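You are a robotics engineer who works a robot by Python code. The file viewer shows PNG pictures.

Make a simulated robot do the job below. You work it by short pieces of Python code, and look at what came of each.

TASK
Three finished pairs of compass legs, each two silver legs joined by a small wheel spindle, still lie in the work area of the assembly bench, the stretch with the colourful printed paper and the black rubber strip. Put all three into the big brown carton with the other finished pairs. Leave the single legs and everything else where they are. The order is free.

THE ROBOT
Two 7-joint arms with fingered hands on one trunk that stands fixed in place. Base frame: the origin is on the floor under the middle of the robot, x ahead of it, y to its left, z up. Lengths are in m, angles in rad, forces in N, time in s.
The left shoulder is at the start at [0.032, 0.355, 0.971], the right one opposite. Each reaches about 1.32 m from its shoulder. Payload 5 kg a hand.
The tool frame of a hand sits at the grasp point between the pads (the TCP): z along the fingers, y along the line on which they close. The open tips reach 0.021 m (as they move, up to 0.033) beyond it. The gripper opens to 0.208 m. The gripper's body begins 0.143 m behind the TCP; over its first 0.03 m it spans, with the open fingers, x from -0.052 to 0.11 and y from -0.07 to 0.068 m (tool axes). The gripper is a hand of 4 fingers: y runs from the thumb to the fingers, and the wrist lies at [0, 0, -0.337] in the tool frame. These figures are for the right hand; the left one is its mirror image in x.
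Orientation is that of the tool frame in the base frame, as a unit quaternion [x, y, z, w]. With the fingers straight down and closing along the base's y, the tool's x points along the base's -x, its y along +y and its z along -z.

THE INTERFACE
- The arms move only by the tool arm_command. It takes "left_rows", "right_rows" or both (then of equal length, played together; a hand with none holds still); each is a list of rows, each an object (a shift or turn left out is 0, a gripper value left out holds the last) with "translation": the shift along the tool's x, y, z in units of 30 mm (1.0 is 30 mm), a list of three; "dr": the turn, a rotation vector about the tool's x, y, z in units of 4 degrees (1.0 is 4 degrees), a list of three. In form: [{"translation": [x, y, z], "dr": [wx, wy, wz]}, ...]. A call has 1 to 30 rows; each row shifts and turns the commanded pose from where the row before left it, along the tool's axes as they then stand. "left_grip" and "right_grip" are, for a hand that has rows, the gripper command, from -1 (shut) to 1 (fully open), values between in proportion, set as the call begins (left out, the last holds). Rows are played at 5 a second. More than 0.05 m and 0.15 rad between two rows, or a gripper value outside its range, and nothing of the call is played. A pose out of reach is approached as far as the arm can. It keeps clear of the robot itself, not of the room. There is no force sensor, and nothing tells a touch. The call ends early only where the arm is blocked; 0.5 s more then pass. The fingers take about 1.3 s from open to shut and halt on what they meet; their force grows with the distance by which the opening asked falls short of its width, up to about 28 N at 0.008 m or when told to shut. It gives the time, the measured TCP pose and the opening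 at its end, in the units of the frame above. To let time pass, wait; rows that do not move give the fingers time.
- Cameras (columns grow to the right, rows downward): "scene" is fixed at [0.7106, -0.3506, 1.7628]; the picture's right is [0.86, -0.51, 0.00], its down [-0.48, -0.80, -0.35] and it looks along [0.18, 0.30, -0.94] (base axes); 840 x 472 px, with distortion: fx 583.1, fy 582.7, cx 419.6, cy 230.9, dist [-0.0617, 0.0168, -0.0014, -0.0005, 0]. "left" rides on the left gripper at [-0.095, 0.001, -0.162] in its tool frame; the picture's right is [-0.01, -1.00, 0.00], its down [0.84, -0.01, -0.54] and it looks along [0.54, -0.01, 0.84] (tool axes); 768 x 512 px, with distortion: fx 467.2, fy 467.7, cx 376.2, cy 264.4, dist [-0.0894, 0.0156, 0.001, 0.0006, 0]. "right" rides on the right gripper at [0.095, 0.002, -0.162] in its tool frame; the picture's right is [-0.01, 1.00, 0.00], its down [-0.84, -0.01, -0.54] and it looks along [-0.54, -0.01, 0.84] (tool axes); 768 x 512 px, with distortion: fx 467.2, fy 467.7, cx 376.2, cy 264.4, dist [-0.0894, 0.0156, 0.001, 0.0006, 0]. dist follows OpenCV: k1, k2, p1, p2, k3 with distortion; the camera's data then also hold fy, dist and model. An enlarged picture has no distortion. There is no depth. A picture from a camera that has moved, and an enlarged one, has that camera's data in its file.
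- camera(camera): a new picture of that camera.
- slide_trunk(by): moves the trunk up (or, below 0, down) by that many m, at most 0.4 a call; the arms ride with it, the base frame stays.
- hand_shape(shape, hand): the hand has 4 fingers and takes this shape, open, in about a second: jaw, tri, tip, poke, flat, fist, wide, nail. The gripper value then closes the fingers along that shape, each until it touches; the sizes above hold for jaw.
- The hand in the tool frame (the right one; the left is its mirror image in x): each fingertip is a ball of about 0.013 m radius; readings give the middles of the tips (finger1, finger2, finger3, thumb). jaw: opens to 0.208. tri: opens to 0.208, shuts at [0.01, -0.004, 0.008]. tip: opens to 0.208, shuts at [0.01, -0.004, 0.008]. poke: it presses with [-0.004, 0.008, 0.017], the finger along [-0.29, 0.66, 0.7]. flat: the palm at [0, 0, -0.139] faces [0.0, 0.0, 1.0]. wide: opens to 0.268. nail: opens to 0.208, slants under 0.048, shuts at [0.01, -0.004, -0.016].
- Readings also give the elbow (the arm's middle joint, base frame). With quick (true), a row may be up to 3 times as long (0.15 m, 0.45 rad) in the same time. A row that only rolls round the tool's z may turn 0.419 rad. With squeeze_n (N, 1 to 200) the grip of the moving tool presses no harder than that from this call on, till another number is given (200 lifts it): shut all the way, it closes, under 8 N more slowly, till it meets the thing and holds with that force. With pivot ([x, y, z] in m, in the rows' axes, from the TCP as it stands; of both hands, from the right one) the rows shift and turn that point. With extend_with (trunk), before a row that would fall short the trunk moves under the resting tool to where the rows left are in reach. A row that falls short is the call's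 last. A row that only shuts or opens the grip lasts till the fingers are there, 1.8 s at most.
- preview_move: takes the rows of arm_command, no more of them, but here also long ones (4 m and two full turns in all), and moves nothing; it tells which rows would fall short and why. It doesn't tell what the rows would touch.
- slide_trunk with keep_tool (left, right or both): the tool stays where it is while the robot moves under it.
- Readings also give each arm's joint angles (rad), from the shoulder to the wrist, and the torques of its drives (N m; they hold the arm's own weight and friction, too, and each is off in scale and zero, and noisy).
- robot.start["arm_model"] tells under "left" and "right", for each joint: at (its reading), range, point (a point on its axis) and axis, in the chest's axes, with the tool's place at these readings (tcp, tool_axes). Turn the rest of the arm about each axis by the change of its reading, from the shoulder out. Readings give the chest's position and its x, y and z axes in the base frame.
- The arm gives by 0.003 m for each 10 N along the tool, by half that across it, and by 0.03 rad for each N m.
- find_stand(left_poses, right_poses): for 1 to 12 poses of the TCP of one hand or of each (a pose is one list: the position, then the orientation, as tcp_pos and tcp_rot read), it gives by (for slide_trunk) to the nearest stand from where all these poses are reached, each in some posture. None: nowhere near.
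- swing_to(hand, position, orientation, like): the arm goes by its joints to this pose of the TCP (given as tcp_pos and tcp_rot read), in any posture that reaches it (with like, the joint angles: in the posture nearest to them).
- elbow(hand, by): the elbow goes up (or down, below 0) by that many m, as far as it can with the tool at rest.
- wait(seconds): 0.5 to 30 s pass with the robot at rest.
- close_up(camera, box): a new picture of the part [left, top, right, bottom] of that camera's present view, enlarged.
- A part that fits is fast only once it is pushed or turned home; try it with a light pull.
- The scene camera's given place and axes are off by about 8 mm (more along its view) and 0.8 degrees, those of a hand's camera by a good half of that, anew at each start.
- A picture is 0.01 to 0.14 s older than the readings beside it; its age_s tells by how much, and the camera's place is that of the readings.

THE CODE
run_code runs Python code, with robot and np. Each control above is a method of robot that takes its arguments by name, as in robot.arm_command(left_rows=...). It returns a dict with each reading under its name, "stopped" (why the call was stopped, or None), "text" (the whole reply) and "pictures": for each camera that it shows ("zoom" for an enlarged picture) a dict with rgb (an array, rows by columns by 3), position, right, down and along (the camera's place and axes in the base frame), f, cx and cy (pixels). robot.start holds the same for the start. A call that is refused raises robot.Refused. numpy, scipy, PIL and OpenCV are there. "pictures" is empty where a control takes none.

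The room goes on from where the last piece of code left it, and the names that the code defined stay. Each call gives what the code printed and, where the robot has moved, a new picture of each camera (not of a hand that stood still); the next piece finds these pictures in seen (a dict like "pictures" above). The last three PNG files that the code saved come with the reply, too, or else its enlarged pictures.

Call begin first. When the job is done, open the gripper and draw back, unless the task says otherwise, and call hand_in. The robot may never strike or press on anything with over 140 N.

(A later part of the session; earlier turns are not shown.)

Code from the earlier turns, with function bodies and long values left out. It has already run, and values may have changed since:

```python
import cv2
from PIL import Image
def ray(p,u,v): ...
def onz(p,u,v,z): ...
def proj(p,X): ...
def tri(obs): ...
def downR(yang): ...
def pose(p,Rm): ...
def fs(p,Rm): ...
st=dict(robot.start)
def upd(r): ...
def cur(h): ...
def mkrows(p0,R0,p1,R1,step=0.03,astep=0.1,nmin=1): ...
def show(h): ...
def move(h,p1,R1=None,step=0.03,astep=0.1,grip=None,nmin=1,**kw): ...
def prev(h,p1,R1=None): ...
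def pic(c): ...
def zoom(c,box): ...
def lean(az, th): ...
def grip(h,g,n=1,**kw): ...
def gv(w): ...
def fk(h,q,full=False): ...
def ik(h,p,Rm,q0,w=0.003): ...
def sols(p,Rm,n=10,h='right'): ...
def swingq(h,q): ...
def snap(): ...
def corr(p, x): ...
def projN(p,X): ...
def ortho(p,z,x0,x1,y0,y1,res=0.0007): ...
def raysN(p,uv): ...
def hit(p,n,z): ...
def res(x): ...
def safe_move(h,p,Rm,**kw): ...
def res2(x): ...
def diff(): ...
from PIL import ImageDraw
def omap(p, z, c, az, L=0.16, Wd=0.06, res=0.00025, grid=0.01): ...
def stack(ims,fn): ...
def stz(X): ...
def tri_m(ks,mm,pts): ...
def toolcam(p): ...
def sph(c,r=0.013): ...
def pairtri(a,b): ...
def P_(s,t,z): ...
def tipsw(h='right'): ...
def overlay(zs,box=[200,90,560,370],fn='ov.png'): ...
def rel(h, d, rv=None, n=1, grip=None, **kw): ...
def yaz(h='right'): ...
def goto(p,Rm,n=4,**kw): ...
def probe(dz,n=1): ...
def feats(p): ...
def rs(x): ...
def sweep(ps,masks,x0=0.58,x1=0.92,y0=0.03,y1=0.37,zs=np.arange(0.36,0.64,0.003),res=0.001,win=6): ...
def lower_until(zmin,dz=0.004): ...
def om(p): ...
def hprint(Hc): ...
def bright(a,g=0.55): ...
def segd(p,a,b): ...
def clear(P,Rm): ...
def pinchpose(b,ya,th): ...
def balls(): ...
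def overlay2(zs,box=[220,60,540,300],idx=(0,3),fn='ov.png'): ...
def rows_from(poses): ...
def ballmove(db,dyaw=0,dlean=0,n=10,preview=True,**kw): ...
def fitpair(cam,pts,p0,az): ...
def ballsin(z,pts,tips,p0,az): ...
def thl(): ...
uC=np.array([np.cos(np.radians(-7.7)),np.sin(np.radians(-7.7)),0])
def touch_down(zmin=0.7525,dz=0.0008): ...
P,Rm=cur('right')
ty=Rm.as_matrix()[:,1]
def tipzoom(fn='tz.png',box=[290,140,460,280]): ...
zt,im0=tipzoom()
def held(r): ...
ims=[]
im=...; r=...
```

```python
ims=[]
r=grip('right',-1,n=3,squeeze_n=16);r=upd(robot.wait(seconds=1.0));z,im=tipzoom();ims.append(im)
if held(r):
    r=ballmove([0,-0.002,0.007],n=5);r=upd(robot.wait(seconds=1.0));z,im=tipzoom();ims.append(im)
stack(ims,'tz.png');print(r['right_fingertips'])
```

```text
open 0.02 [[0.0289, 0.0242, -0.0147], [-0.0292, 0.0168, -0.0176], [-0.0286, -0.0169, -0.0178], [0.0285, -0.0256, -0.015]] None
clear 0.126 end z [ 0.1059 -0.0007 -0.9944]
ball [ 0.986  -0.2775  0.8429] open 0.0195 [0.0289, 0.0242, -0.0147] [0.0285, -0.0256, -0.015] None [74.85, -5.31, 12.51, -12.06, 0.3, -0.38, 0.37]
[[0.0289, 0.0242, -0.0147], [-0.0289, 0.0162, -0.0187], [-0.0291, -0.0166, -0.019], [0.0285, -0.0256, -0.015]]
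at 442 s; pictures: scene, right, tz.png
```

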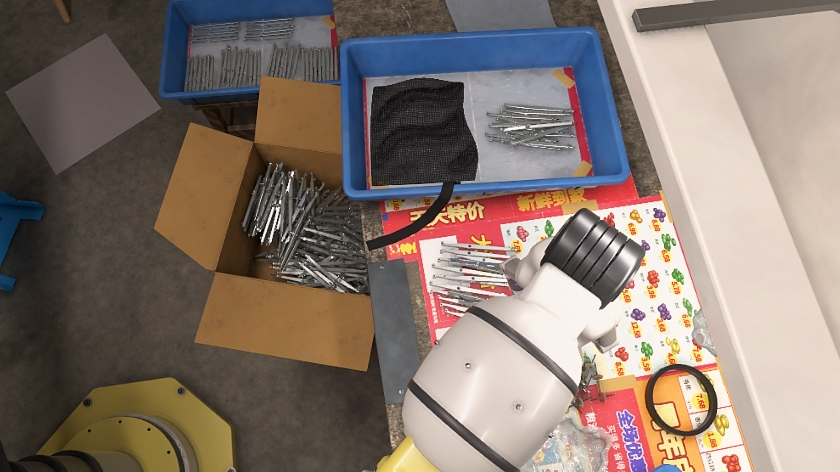

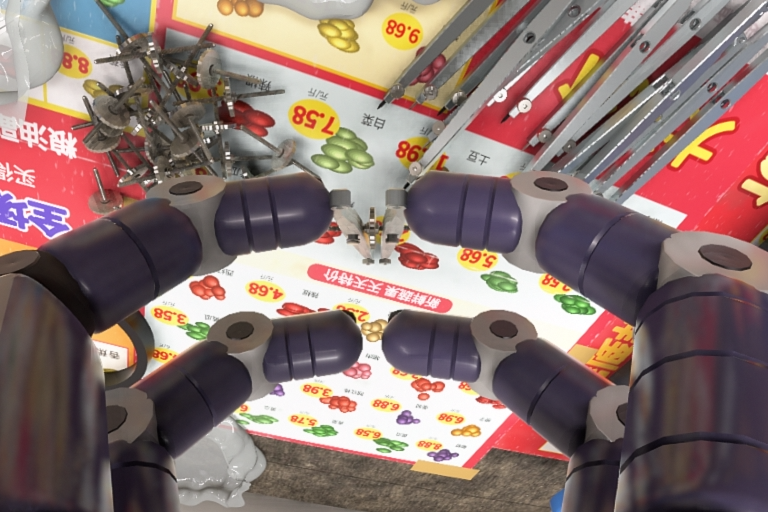

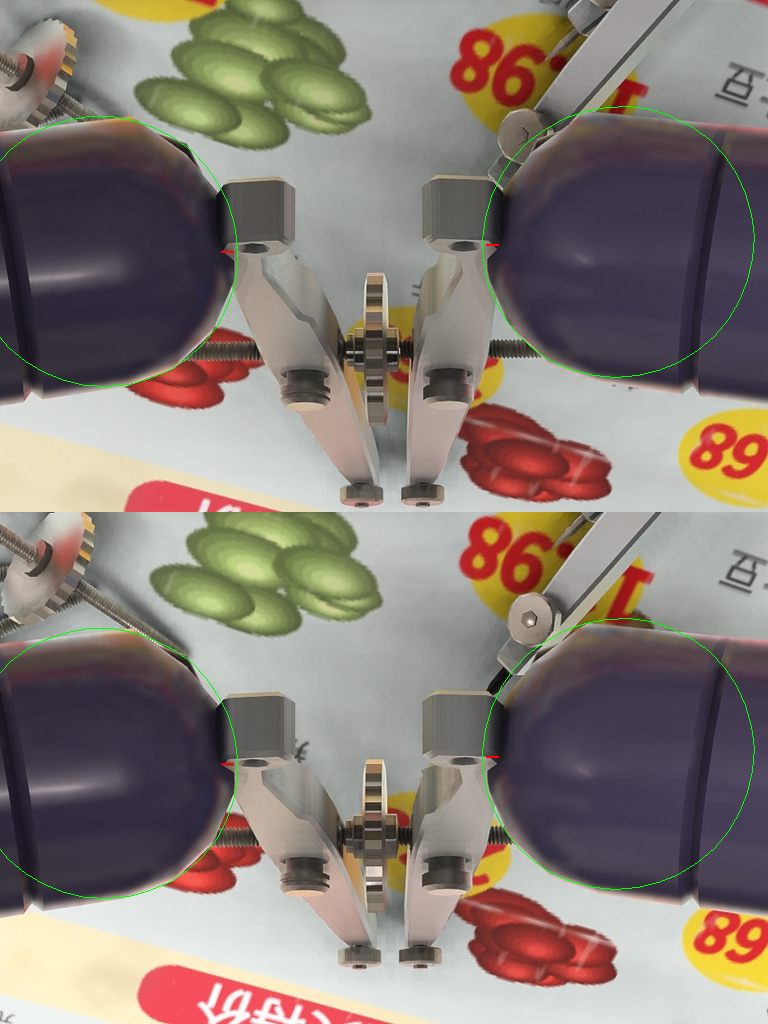

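```python
BX=[320,170,425,275]
a0=zoom('right',BX)['rgb']
ballmove([0,0,0],dlean=8,n=6);ballmove([0,0,0],dlean=-8,n=6);r=upd(robot.wait(seconds=1.0))
a1=zoom('right',BX)['rgb']
r=upd(robot.wait(seconds=10.0));a2=zoom('right',BX)['rgb']
W=Image.new('RGB',(1320,512))
for i,a in enumerate((a0,a1,a2)):W.paste(Image.fromarray(a).crop((165,0,605,512)),(440*i,0))
W.save('cmp.png')
def shift(a,b,box):
    x0,y0,x1,y1=box;g=lambda i:cv2.cvtColor(i,cv2.COLOR_RGB2GRAY).astype(np.float32)
    m=cv2.matchTemplate(g(b)[y0-20:y1+20,x0-20:x1+20],g(a)[y0:y1,x0:x1],cv2.TM_CCOEFF_NORMED);j,i=np.unravel_index(m.argmax(),m.shape)
    sx=0.5*(m[j,i-1]-m[j,i+1])/(m[j,i-1]-2*m[j,i]+m[j,i+1]);sy=0.5*(m[j-1,i]-m[j+1,i])/(m[j-1,i]-2*m[j,i]+m[j+1,i])
    return np.round([i-20+sx,j-20+sy,m.max()],2)
for b in(a1,a2):print('hookL',shift(a0,b,(190,85,285,205)),'hookR',shift(a0,b,(455,85,550,205)),'hub',shift(a0,b,(345,255,435,340)))
```

```text
clear 0.129 end z [ 0.2431 -0.0076 -0.97  ]
ball [ 0.9859 -0.278   0.8439] open 0.0184 [0.0289, 0.0242, -0.0147] [0.0285, -0.0256, -0.015] None [71.32, -6.13, 20.51, -13.16, -0.24, -0.96, 0.31]
clear 0.13 end z [ 0.1087 -0.0052 -0.9941]
ball [ 0.9854 -0.2789  0.8431] open 0.0183 [0.0289, 0.0242, -0.0147] [0.0285, -0.0256, -0.015] None [73.82, -5.66, 12.41, -11.22, 0.3, -0.37, 0.3]
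hookL [-1.93  0.05  0.98] hookR [-1.81  0.99  0.98] hub [ 1.42 -1.97  0.95]
hookL [-1.93  0.03  0.98] hookR [-1.8   0.97  0.97] hub [ 1.39 -1.79  0.95]
at 457 s; pictures: scene, cmp.png
```

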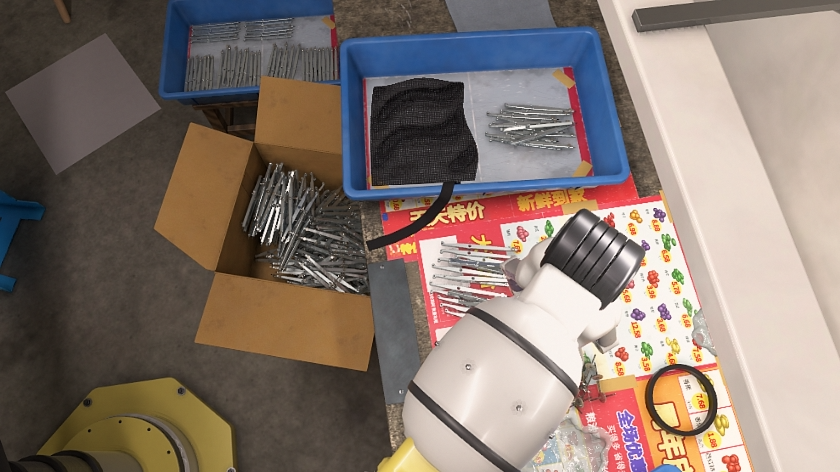

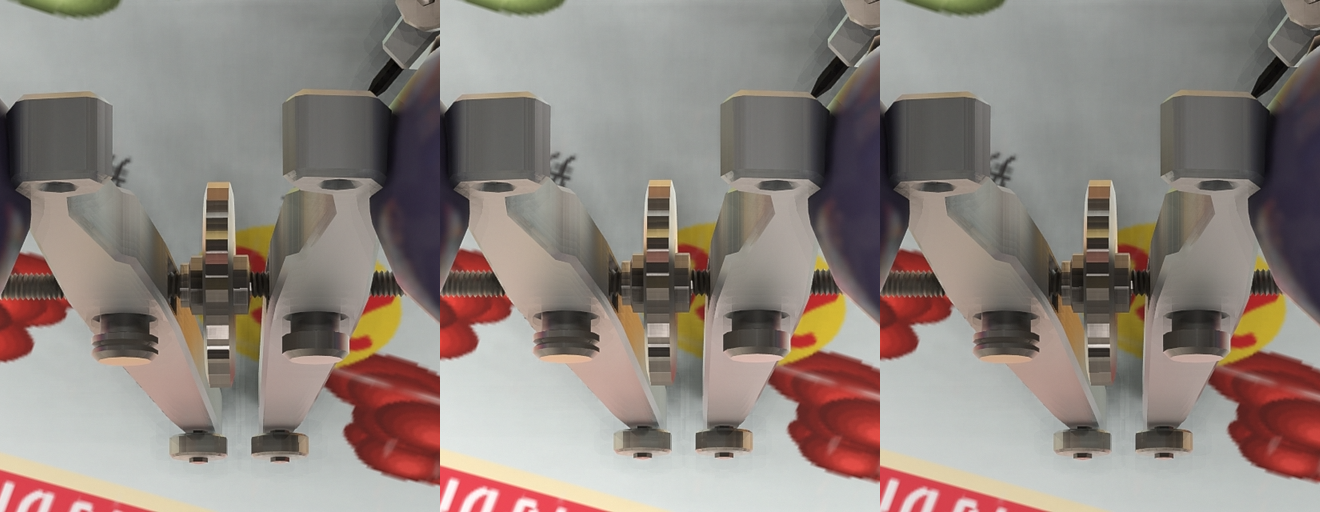

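```python
ims=[]
for tgt,dl in [([1.015,-0.280,0.862],7),([1.055,-0.281,0.875],10),([1.062,-0.282,0.886],2)]:
    r=ballmove(np.array(tgt)-balls(),dlean=dl,n=12);r=upd(robot.wait(seconds=0.7));z,im=tipzoom(box=[260,70,490,280]);ims.append(im)
    if not held(r):break
stack(ims,'tz.png');print(r['right_fingertips']);show('right')
```

```text
clear 0.13 end z [ 0.2281 -0.0068 -0.9736]
ball [ 1.0152 -0.28    0.8607] open 0.0186 [0.0289, 0.0242, -0.0147] [0.0287, -0.0249, -0.0151] None [74.85, -5.04, 13.57, -12.72, -0.07, -1.07, 0.26]
clear 0.127 end z [ 0.3918 -0.0186 -0.9199]
ball [ 1.0545 -0.2794  0.8743] open 0.0187 [0.0289, 0.0242, -0.0147] [0.0287, -0.0249, -0.0151] None [74.42, -4.78, 17.6, -13.41, -0.51, -1.77, 0.28]
clear 0.126 end z [ 0.4272 -0.0172 -0.904 ]
ball [ 1.0617 -0.2826  0.8859] open 0.0187 [0.0289, 0.0242, -0.0147] [0.0287, -0.0249, -0.0151] None [74.56, -5.75, 17.18, -12.73, -0.52, -1.96, 0.28]
[[0.0289, 0.0242, -0.0147], [-0.0291, 0.0171, -0.0177], [-0.0295, -0.0159, -0.0186], [0.0287, -0.0249, -0.0151]]
right t 467.4 p [ 1.0946 -0.2843  0.884 ] yaz 87.1 z [ 0.4272 -0.0188 -0.904 ] open 0.0187 elbow [0.5109, -0.4395, 1.1252] q [1.941, 0.236, -1.874, 0.691, -1.401, 1.281, 2.068] stopped None
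at 467 s; pictures: scene, right, tz.png
```

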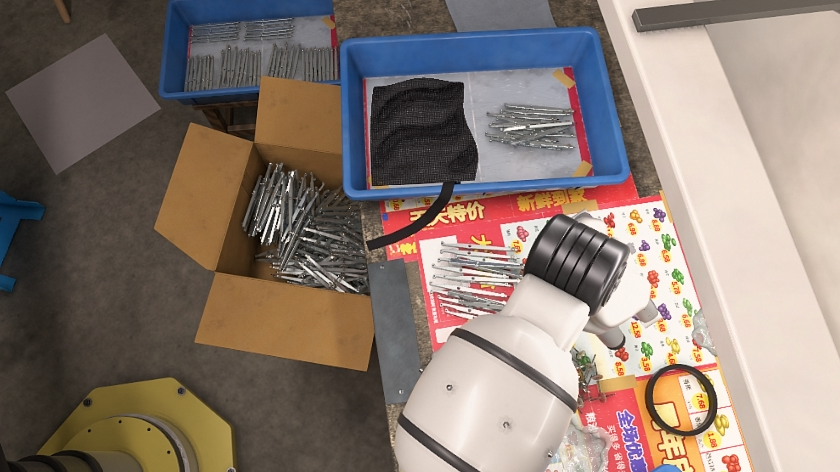

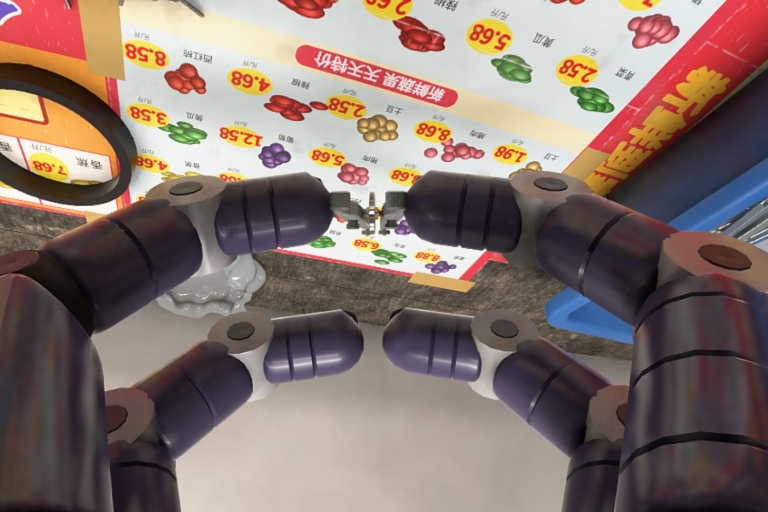

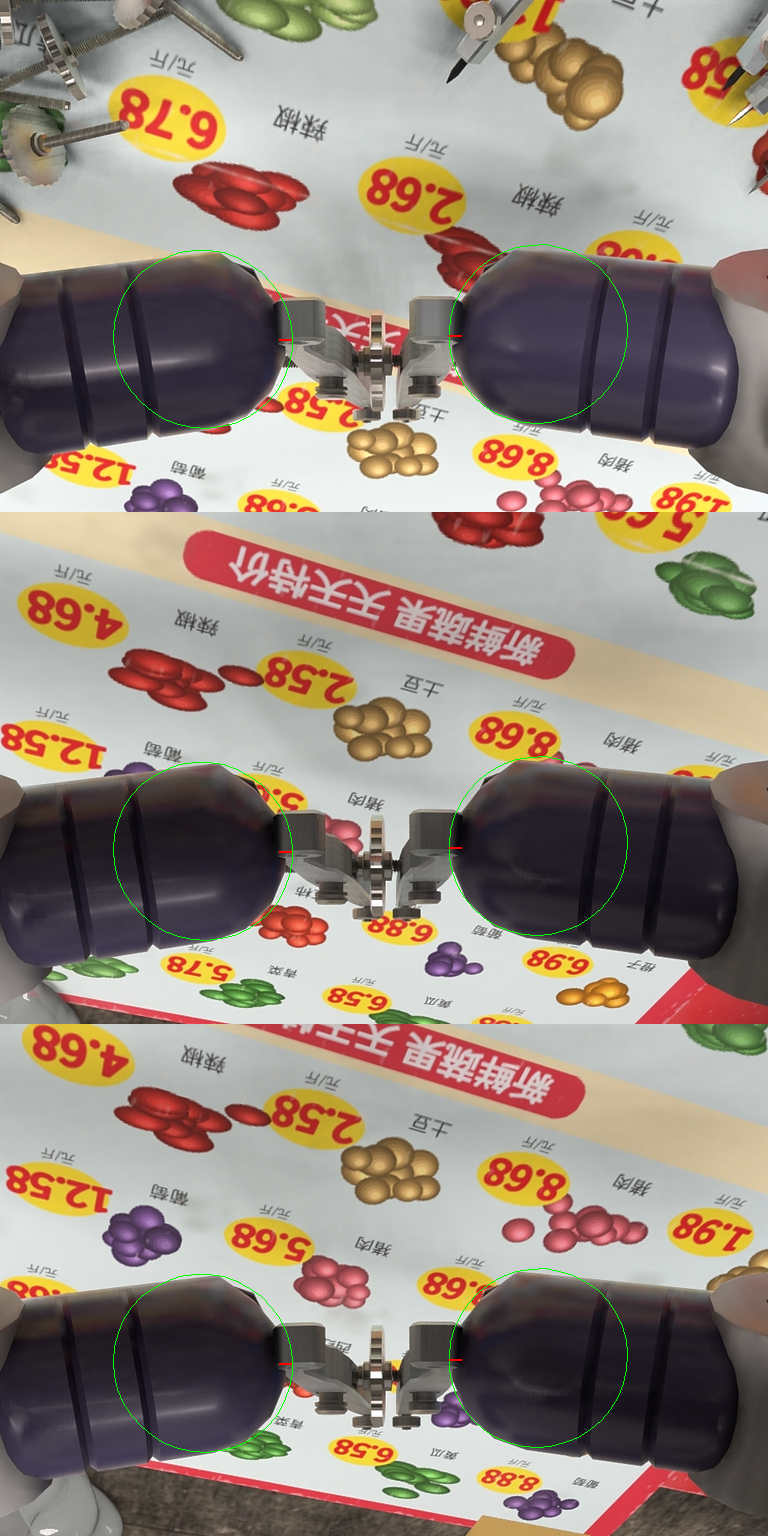

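```python
ims=[]
for tgt,dy,dl,n in [([0.99,-0.28,0.925],0,-12,14),([0.88,-0.19,0.945],18,-15,16),([0.77,-0.05,0.935],20,-3,16),([0.70,0.10,0.90],12,0,16)]:
    r=ballmove(np.array(tgt)-balls(),dyaw=dy,dlean=dl,n=n)
    if r is None:break
    z,im=tipzoom(box=[260,70,490,280]);ims.append(im.resize((576,384)))
    if not held(r):print('LOST');break
W=Image.new('RGB',(1152,768))
for i,m in enumerate(ims):W.paste(m,((i%2)*576,(i//2)*384))
W.save('tz.png');show('right')
```

```text
clear 0.134 end z [ 0.2302 -0.0086 -0.9731]
ball [ 0.991  -0.28    0.9258] open 0.0189 [0.0289, 0.0236, -0.0163] [0.0298, -0.0256, -0.0154] None [72.53, -4.54, 15.98, -12.25, -0.01, -1.19, 0.39]
clear 0.154 end z [-0.0349 -0.006  -0.9994]
ball [ 0.8801 -0.1902  0.9448] open 0.0185 [0.0291, 0.0235, -0.0144] [0.0291, -0.0258, -0.0155] None [68.92, -2.94, 16.22, -13.2, 0.46, 0.21, 0.31]
clear 0.115 end z [-0.0684 -0.0501 -0.9964]
ball [ 0.7693 -0.0507  0.9371] open 0.0189 [0.0291, 0.0235, -0.0144] [0.0291, -0.0258, -0.0155] None [63.35, 1.42, 21.33, -13.34, 0.5, 0.5, 0.33]
clear 0.075 end z [-0.063  -0.0589 -0.9963]
ball [0.7013 0.101  0.8981] open 0.0185 [0.0291, 0.0235, -0.0144] [0.0291, -0.0258, -0.0155] None [60.49, 6.31, 21.94, -14.1, 0.57, 0.38, 0.31]
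right t 481.6 p [0.7201 0.1212 0.8801] yaz 136.9 z [-0.0569 -0.0595 -0.9966] open 0.0185 elbow [0.4965, -0.2585, 1.1677] q [2.025, -0.117, -1.712, 0.99, -1.107, 1.721, 1.848] stopped None
at 482 s; pictures: scene, right, tz.png
```

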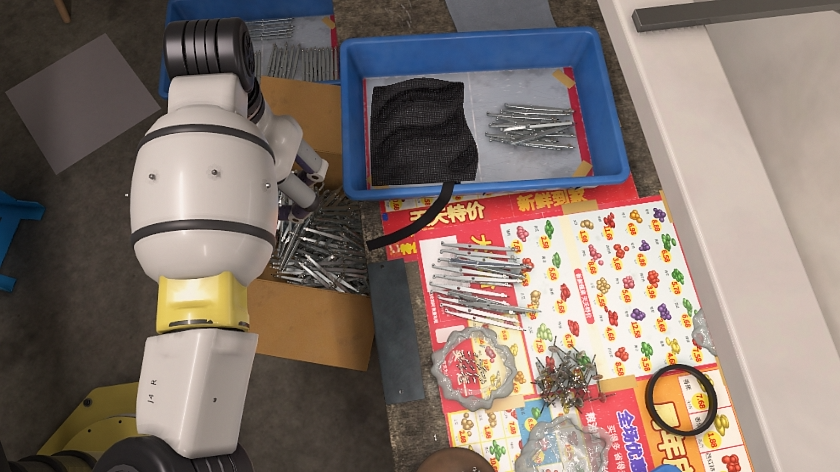

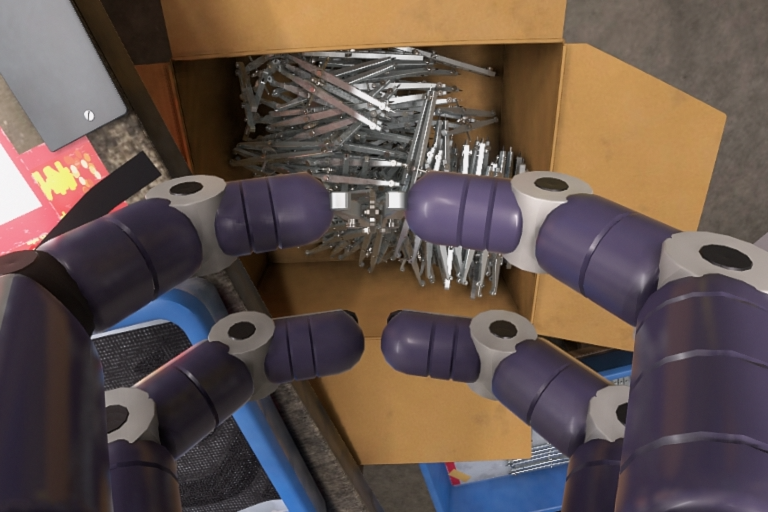

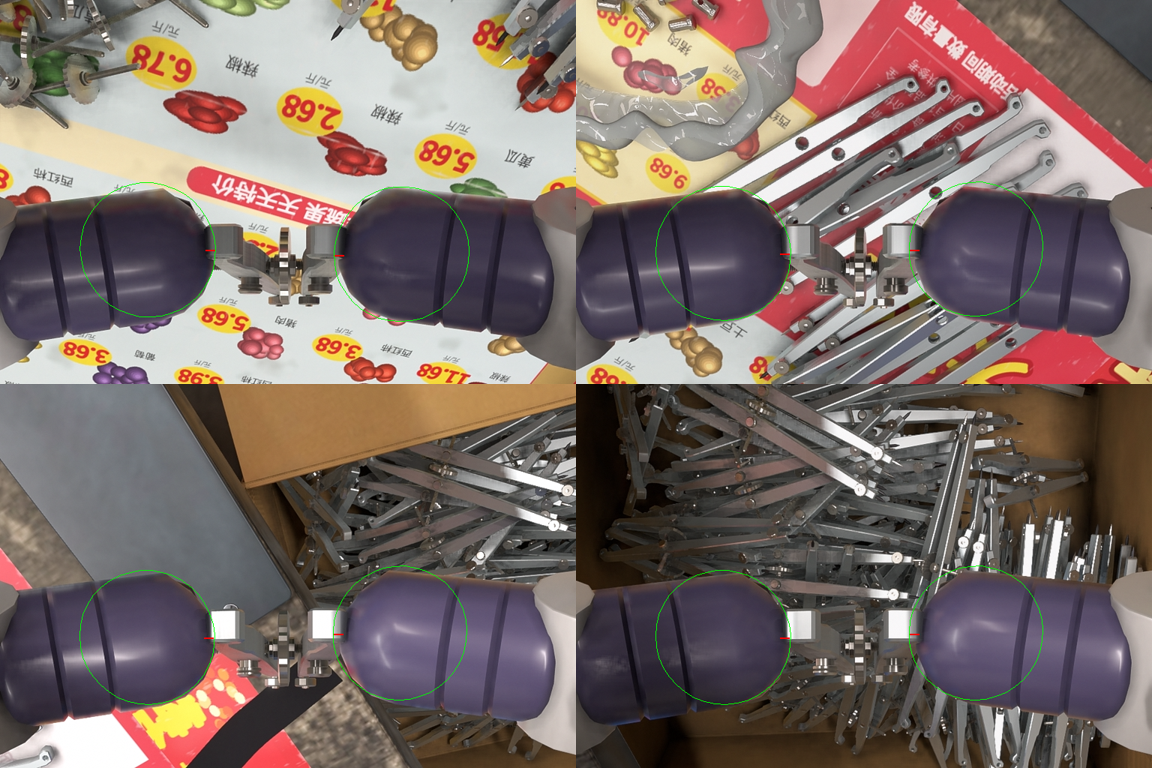

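```python
r=ballmove(np.array([0.705,0.175,0.76])-balls(),dyaw=142-yaz(),dlean=12,n=14);assert held(r)
r=ballmove(np.array([0.715,0.192,0.655])-balls(),dlean=15,n=14);assert held(r)
upd(robot.wait(seconds=0.5));show('right')
z,im=tipzoom(box=[220,40,530,330])
pl=pic('left');u,v=proj(pl,balls()+[0.03,0.04,-0.05]);z2=zoom('left',[u-100,v-70,u+100,v+70]);Image.fromarray(z2['rgb']).save('lz.png')
```

```text
clear 0.029 end z [ 0.0773  0.1004 -0.9919]
ball [0.7031 0.1742 0.7611] open 0.0179 [0.0291, 0.0235, -0.0144] [0.0291, -0.0258, -0.0155] None [60.18, 3.26, 26.37, -12.72, 0.13, -0.66, 0.33]
clear 0.032 end z [ 0.2261  0.3024 -0.926 ]
ball [0.714  0.1933 0.6528] open 0.0191 [0.0291, 0.0235, -0.0144] [0.029, -0.0257, -0.0154] None [60.15, 0.05, 29.53, -10.46, -0.27, -1.68, 0.24]
right t 488.7 p [0.734  0.219  0.6496] yaz 142.4 z [ 0.2235  0.3063 -0.9253] open 0.0189 elbow [0.537, -0.3282, 1.0606] q [1.805, 0.017, -1.833, 1.445, -1.541, 0.995, 2.114] stopped None
at 489 s; pictures: scene, right, tz.png, lz.png
```

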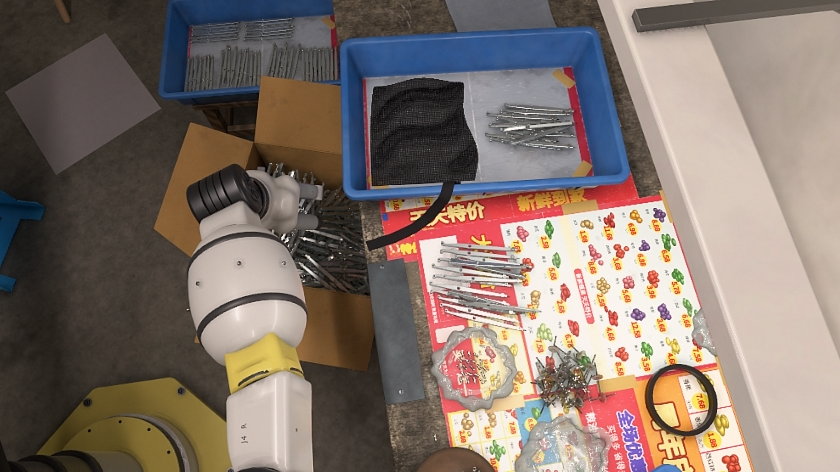

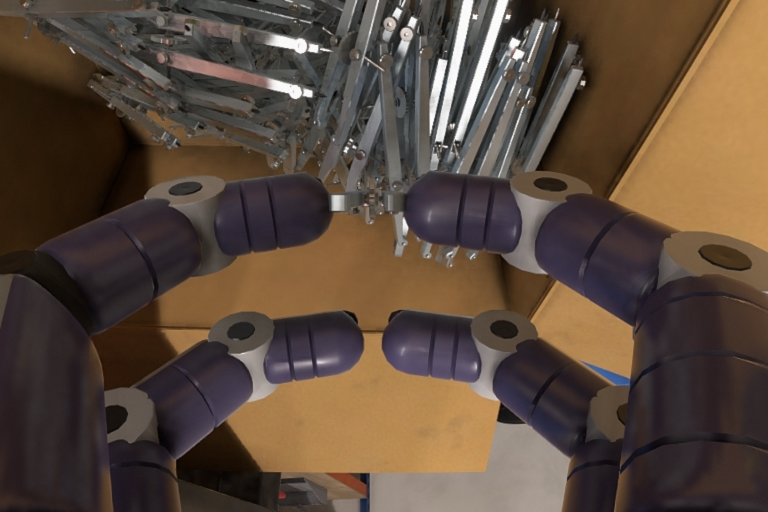

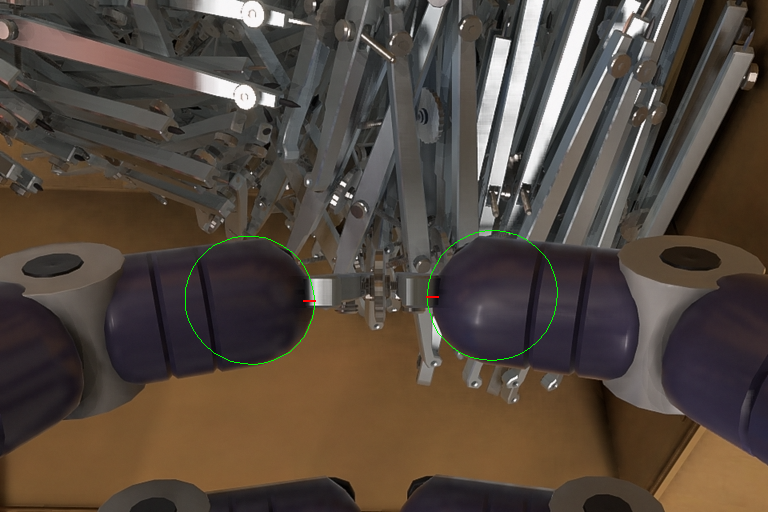

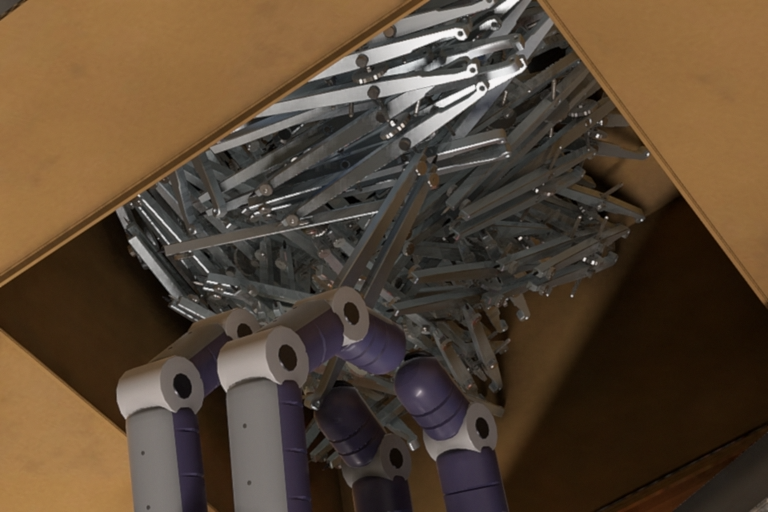

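```python
ims=[];ax=np.array([np.cos(np.radians(52)),np.sin(np.radians(52)),0])
for d in [[0,0,-0.012],[0,0,-0.012],-0.006*ax+[0,0,-0.012],-0.007*ax+[0,0,-0.012]]:
    r=ballmove(d,n=5);z,im=tipzoom(box=[280,110,470,290]);ims.append(im.resize((576,384)))
    if not held(r):print('LOST');break
W=Image.new('RGB',(1152,768))
for i,m in enumerate(ims):W.paste(m,((i%2)*576,(i//2)*384))
W.save('tz.png')
pl=pic('left');u,v=proj(pl,balls()+[0.03,0.04,-0.03]);z2=zoom('left',[u-100,v-70,u+100,v+70]);Image.fromarray(z2['rgb']).save('lz.png')
```

```text
clear 0.078 end z [ 0.2235  0.3063 -0.9253]
ball [0.7145 0.1938 0.6426] open 0.019 [0.03, 0.0234, -0.0163] [0.029, -0.0257, -0.0154] None [60.08, 0.1, 29.7, -10.38, -0.44, -1.64, 0.36]
clear 0.083 end z [ 0.2319  0.3022 -0.9246]
ball [0.7159 0.1923 0.63  ] open 0.0183 [0.03, 0.0234, -0.0163] [0.029, -0.0252, -0.015] None [58.79, -0.65, 28.65, -10.31, -0.47, -1.41, 0.32]
clear 0.086 end z [ 0.2293  0.3031 -0.925 ]
ball [0.7119 0.1869 0.6178] open 0.0184 [0.0284, 0.024, -0.0147] [0.029, -0.0252, -0.015] None [60.04, -0.46, 28.91, -9.77, -0.48, -1.6, 0.24]
clear 0.092 end z [ 0.231   0.3039 -0.9243]
ball [0.7076 0.1825 0.605 ] open 0.0183 [0.0284, 0.024, -0.0147] [0.029, -0.0252, -0.015] None [59.44, -1.55, 28.55, -9.83, -0.47, -1.35, 0.35]
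at 495 s; pictures: scene, right, tz.png, lz.png
```

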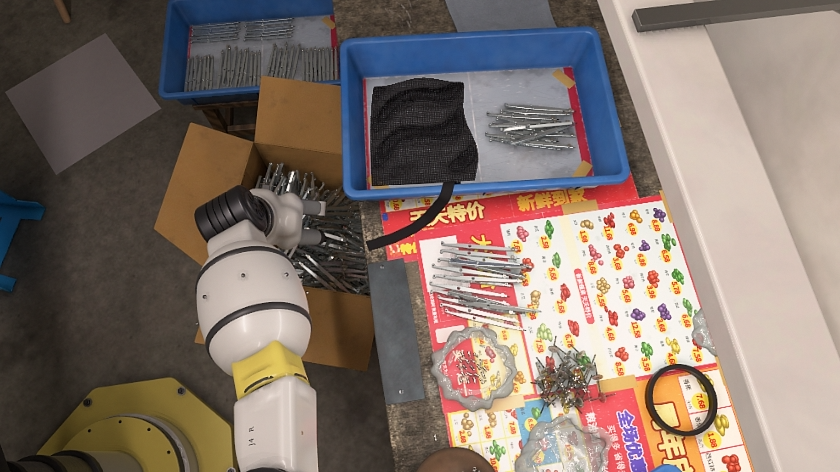

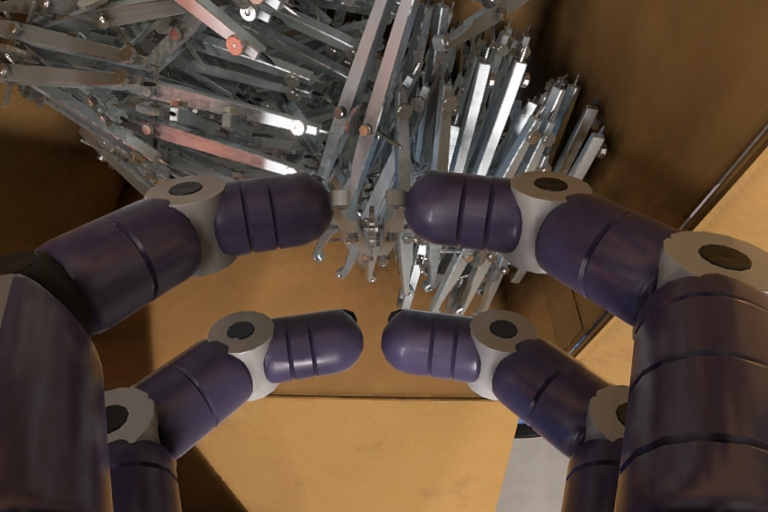

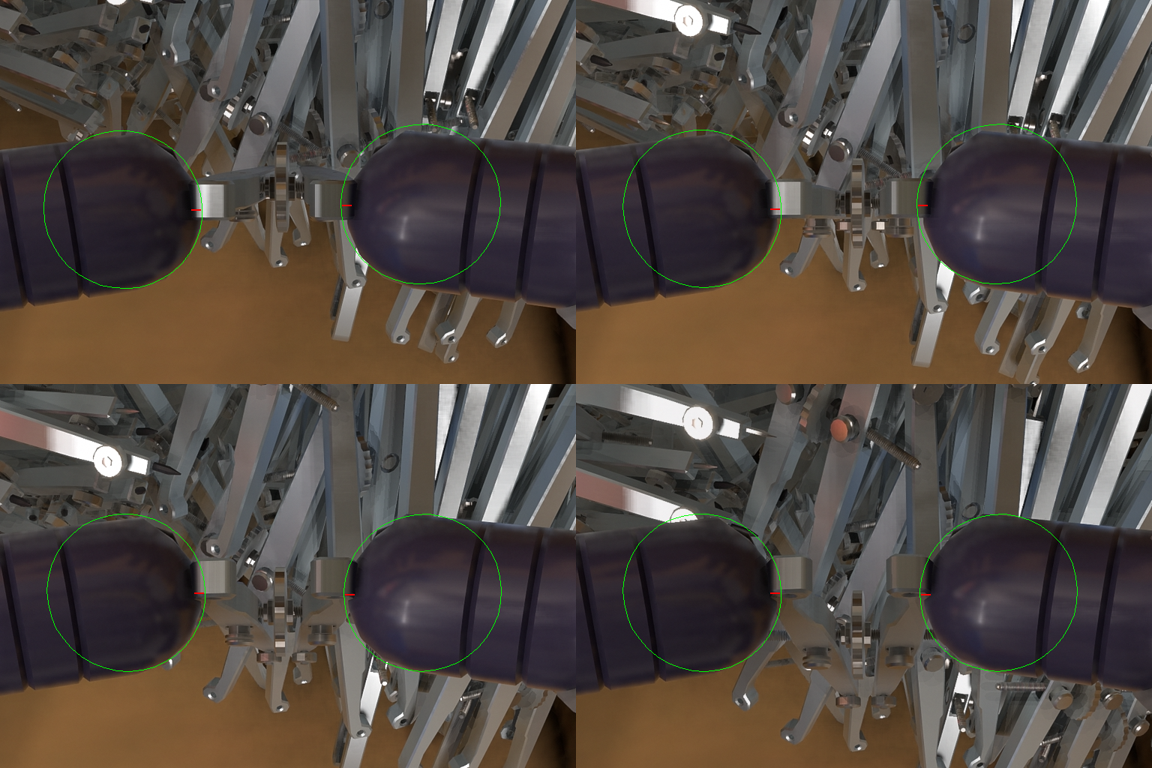

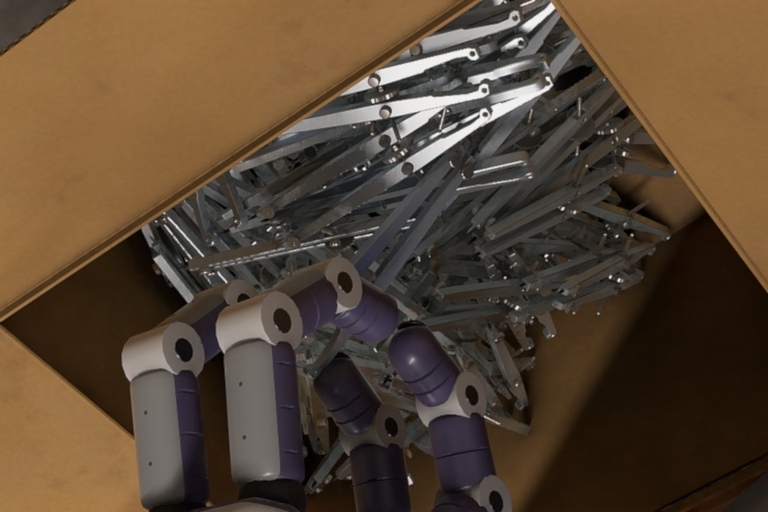

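```python
r=ballmove(-0.005*ax+[0,0,-0.013],n=5)
r=ballmove(-0.004*ax+[0,0,-0.014],n=6);z0=zoom('right',[220,40,530,330])
grip('right',gv(0.034),n=5);upd(robot.wait(seconds=1.0));z1=zoom('right',[220,40,530,330])
ballmove([0,0,0.06],n=8)
ballmove(np.array([0.69,0.14,0.72])-balls(),dlean=-18,n=10);upd(robot.wait(seconds=1.0))
```

```text
clear 0.098 end z [ 0.231   0.3039 -0.9243]
ball [0.7042 0.1782 0.5932] open 0.0183 [0.0284, 0.024, -0.0147] [0.029, -0.0252, -0.015] None [60.35, -0.87, 29.01, -9.46, -0.38, -1.49, 0.3]
clear 0.104 end z [ 0.231   0.3039 -0.9243]
ball [0.7012 0.1764 0.5798] open 0.0187 [0.029, 0.0242, -0.0166] [0.029, -0.0252, -0.015] None [59.36, -1.78, 29.84, -8.53, -0.37, -1.51, 0.26]
open 0.0336 [[0.0292, 0.0303, -0.0167], [-0.0291, 0.03, -0.0155], [-0.0289, -0.0292, -0.0166], [0.0295, -0.0298, -0.0167]] None
clear 0.087 end z [ 0.2293  0.3031 -0.925 ]
ball [0.7017 0.176  0.639 ] open 0.0336 [0.0292, 0.0303, -0.0167] [0.0295, -0.0298, -0.0167] None [58.7, -0.07, 29.22, -10.57, -0.38, -1.4, 0.19]
clear 0.041 end z [ 0.047   0.0593 -0.9971]
ball [0.6907 0.14   0.7214] open 0.0336 [0.0292, 0.0303, -0.0167] [0.0295, -0.0298, -0.0167] None [59.9, 1.86, 26.36, -12.02, 0.32, -0.23, 0.28]
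at 507 s; pictures: scene, right, 687_zoom.png, 690_zoom.png
```

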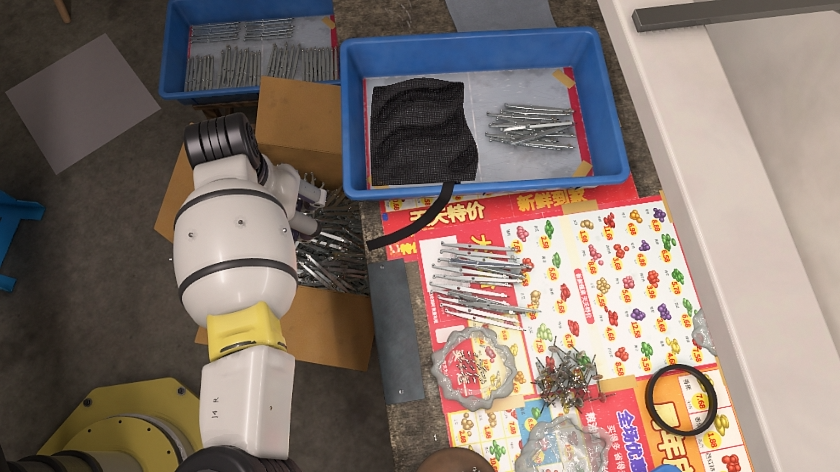

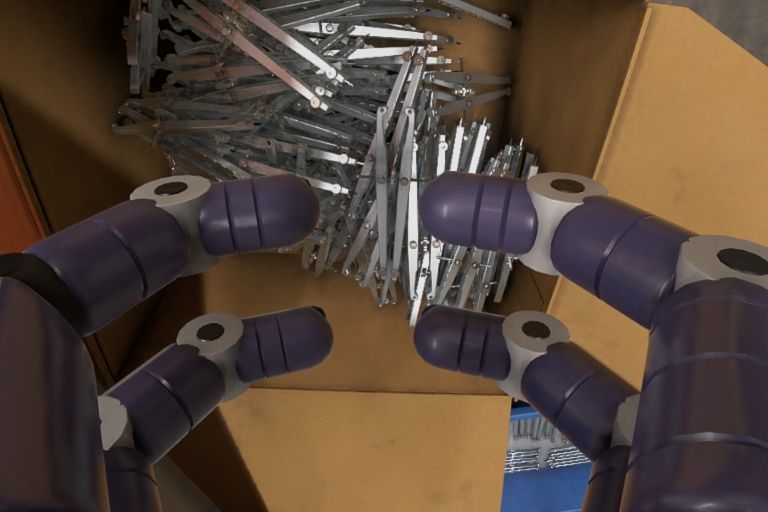

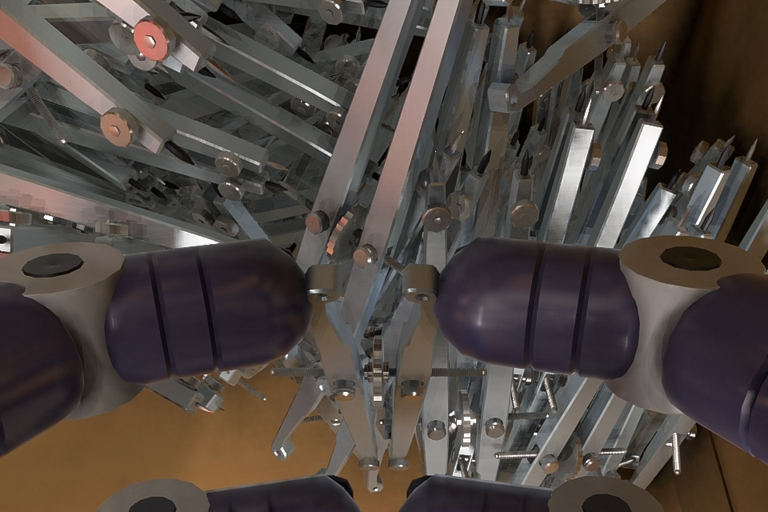

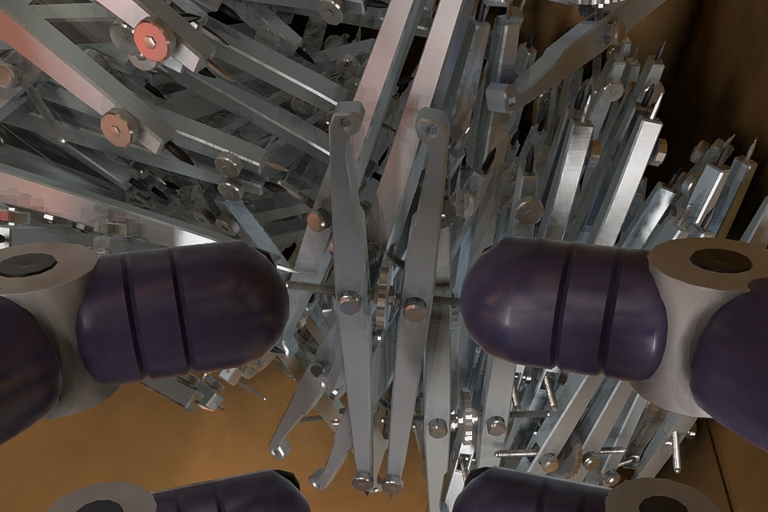

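```python
safe_move('right',[0.66,0.08,0.86],downR(140),step=0.025)
safe_move('right',[0.56,-0.20,0.95],downR(130),step=0.03)
safe_move('right',[0.50,-0.40,1.0],downR(120),step=0.03)
upd(robot.hand_shape(shape='jaw',hand='right'));grip('right',1,n=3,squeeze_n=200);upd(robot.wait(seconds=2))
diff()
za=zoom('scene',[340,160,740,440]);Image.fromarray(za['rgb']).save('za.png')
zb=zoom('scene',[230,130,400,310]);Image.fromarray(zb['rgb']).save('zb.png')
```

```text
right t 508.8 p [0.6592 0.0799 0.8568] yaz 139.8 z [ 0.0091  0.0042 -0.9999] open 0.0336 elbow [0.4968, -0.3633, 1.1914] q [2.058, 0.093, -1.709, 1.424, -1.133, 1.541, 1.998] stopped None
right t 511.4 p [ 0.5621 -0.1996  0.9538] yaz 130.4 z [-0.004   0.0049 -1.    ] open 0.0336 elbow [0.3842, -0.6327, 1.2185] q [2.231, 0.644, -1.665, 1.885, -1.016, 1.681, 2.114] stopped None
right t 513.4 p [ 0.4998 -0.3995  1.0023] yaz 119.8 z [ 0.0077  0.0021 -1.    ] open 0.0336 elbow [0.2534, -0.7701, 1.1723] q [2.351, 1.019, -1.658, 2.002, -0.986, 1.881, 2.11] stopped None
open 0.2073 [[0.0294, 0.1167, 0.008], [-0.0296, 0.1165, 0.0079], [-0.0296, -0.1167, 0.0079], [0.0283, -0.1167, 0.0081]] None
at 517 s; pictures: scene, right, diff.png, za.png, zb.png
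```

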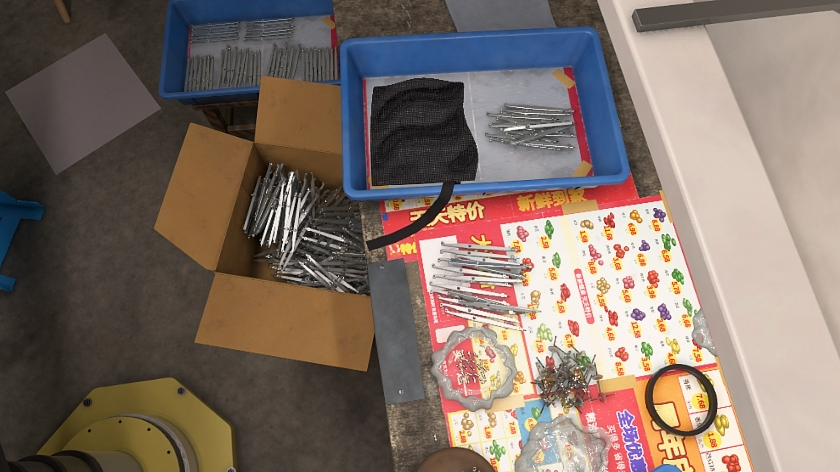

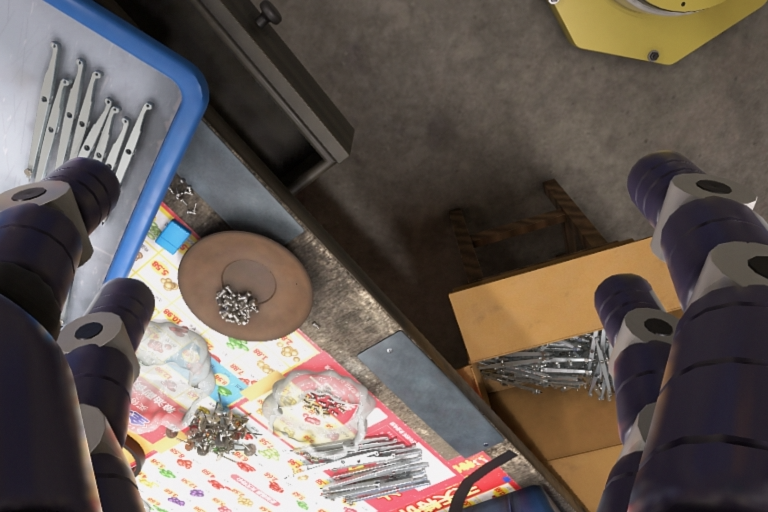

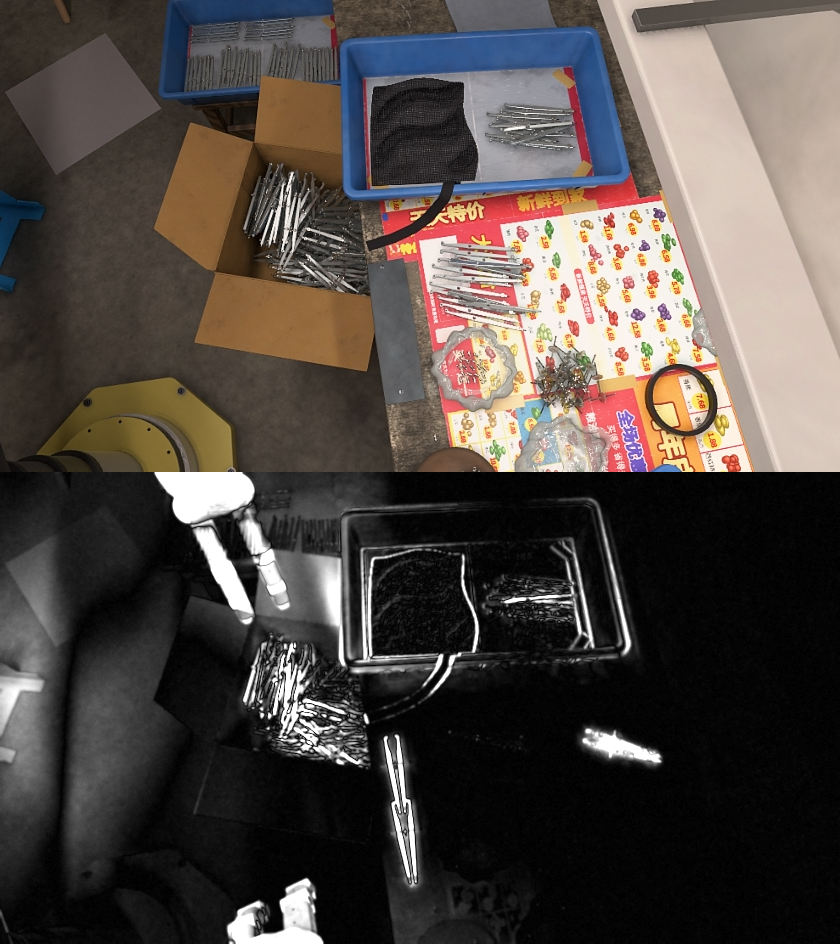

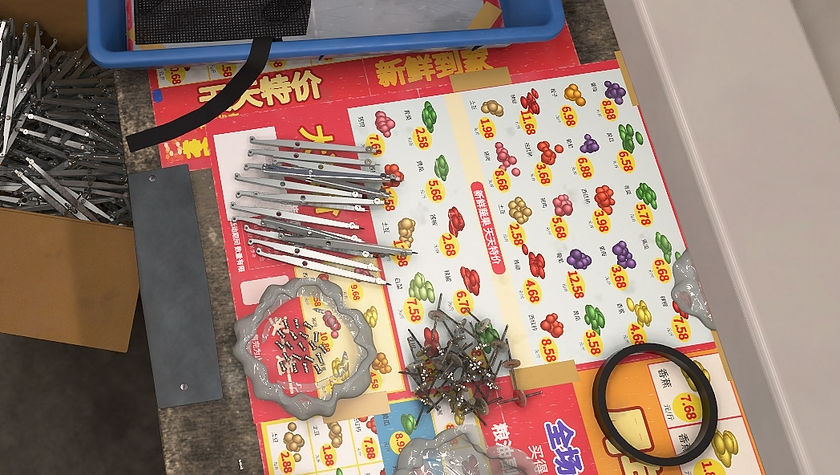

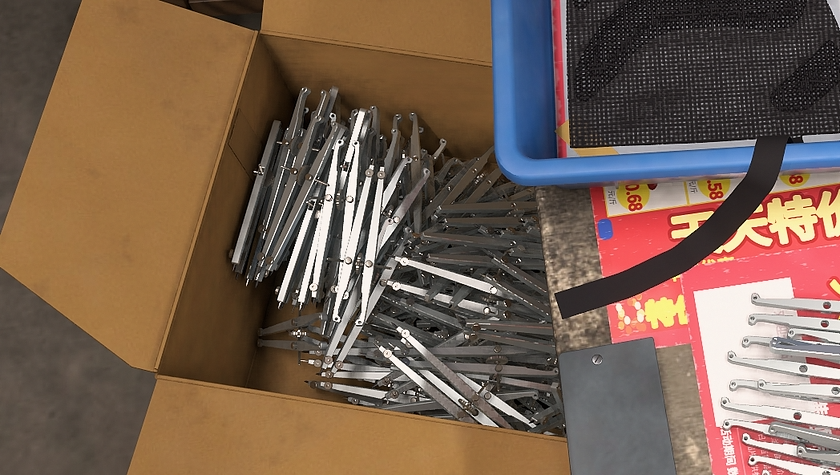

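```python
r=safe_move('left',[0.52,0.36,0.86],lean(-30,28)*downR(235),step=0.03)
upd(robot.wait(seconds=0.5));pl=pic('left');bright(pl['rgb'],0.6).resize((1152,768)).save('flap.png')
safe_move('left',[0.54,0.60,1.08],lean(-60,10)*downR(190),step=0.03);upd(robot.wait(seconds=1))
```

```text
left t 520.1 p [0.5208 0.3616 0.8583] yaz -123.9 z [ 0.4182 -0.2219 -0.8808] open 0.208 elbow [0.1463, 0.8396, 1.0884] q [2.489, 1.319, -1.991, 2.456, -1.405, 1.286, 2.107] stopped None
left t 523.3 p [0.5409 0.5992 1.0803] yaz -169.9 z [ 0.0817 -0.1598 -0.9838] open 0.208 elbow [0.1602, 0.8214, 1.1459] q [2.59, 1.206, -1.876, 1.662, -1.044, 1.984, 0.749] stopped None
at 524 s; pictures: scene, left, flap.png
```

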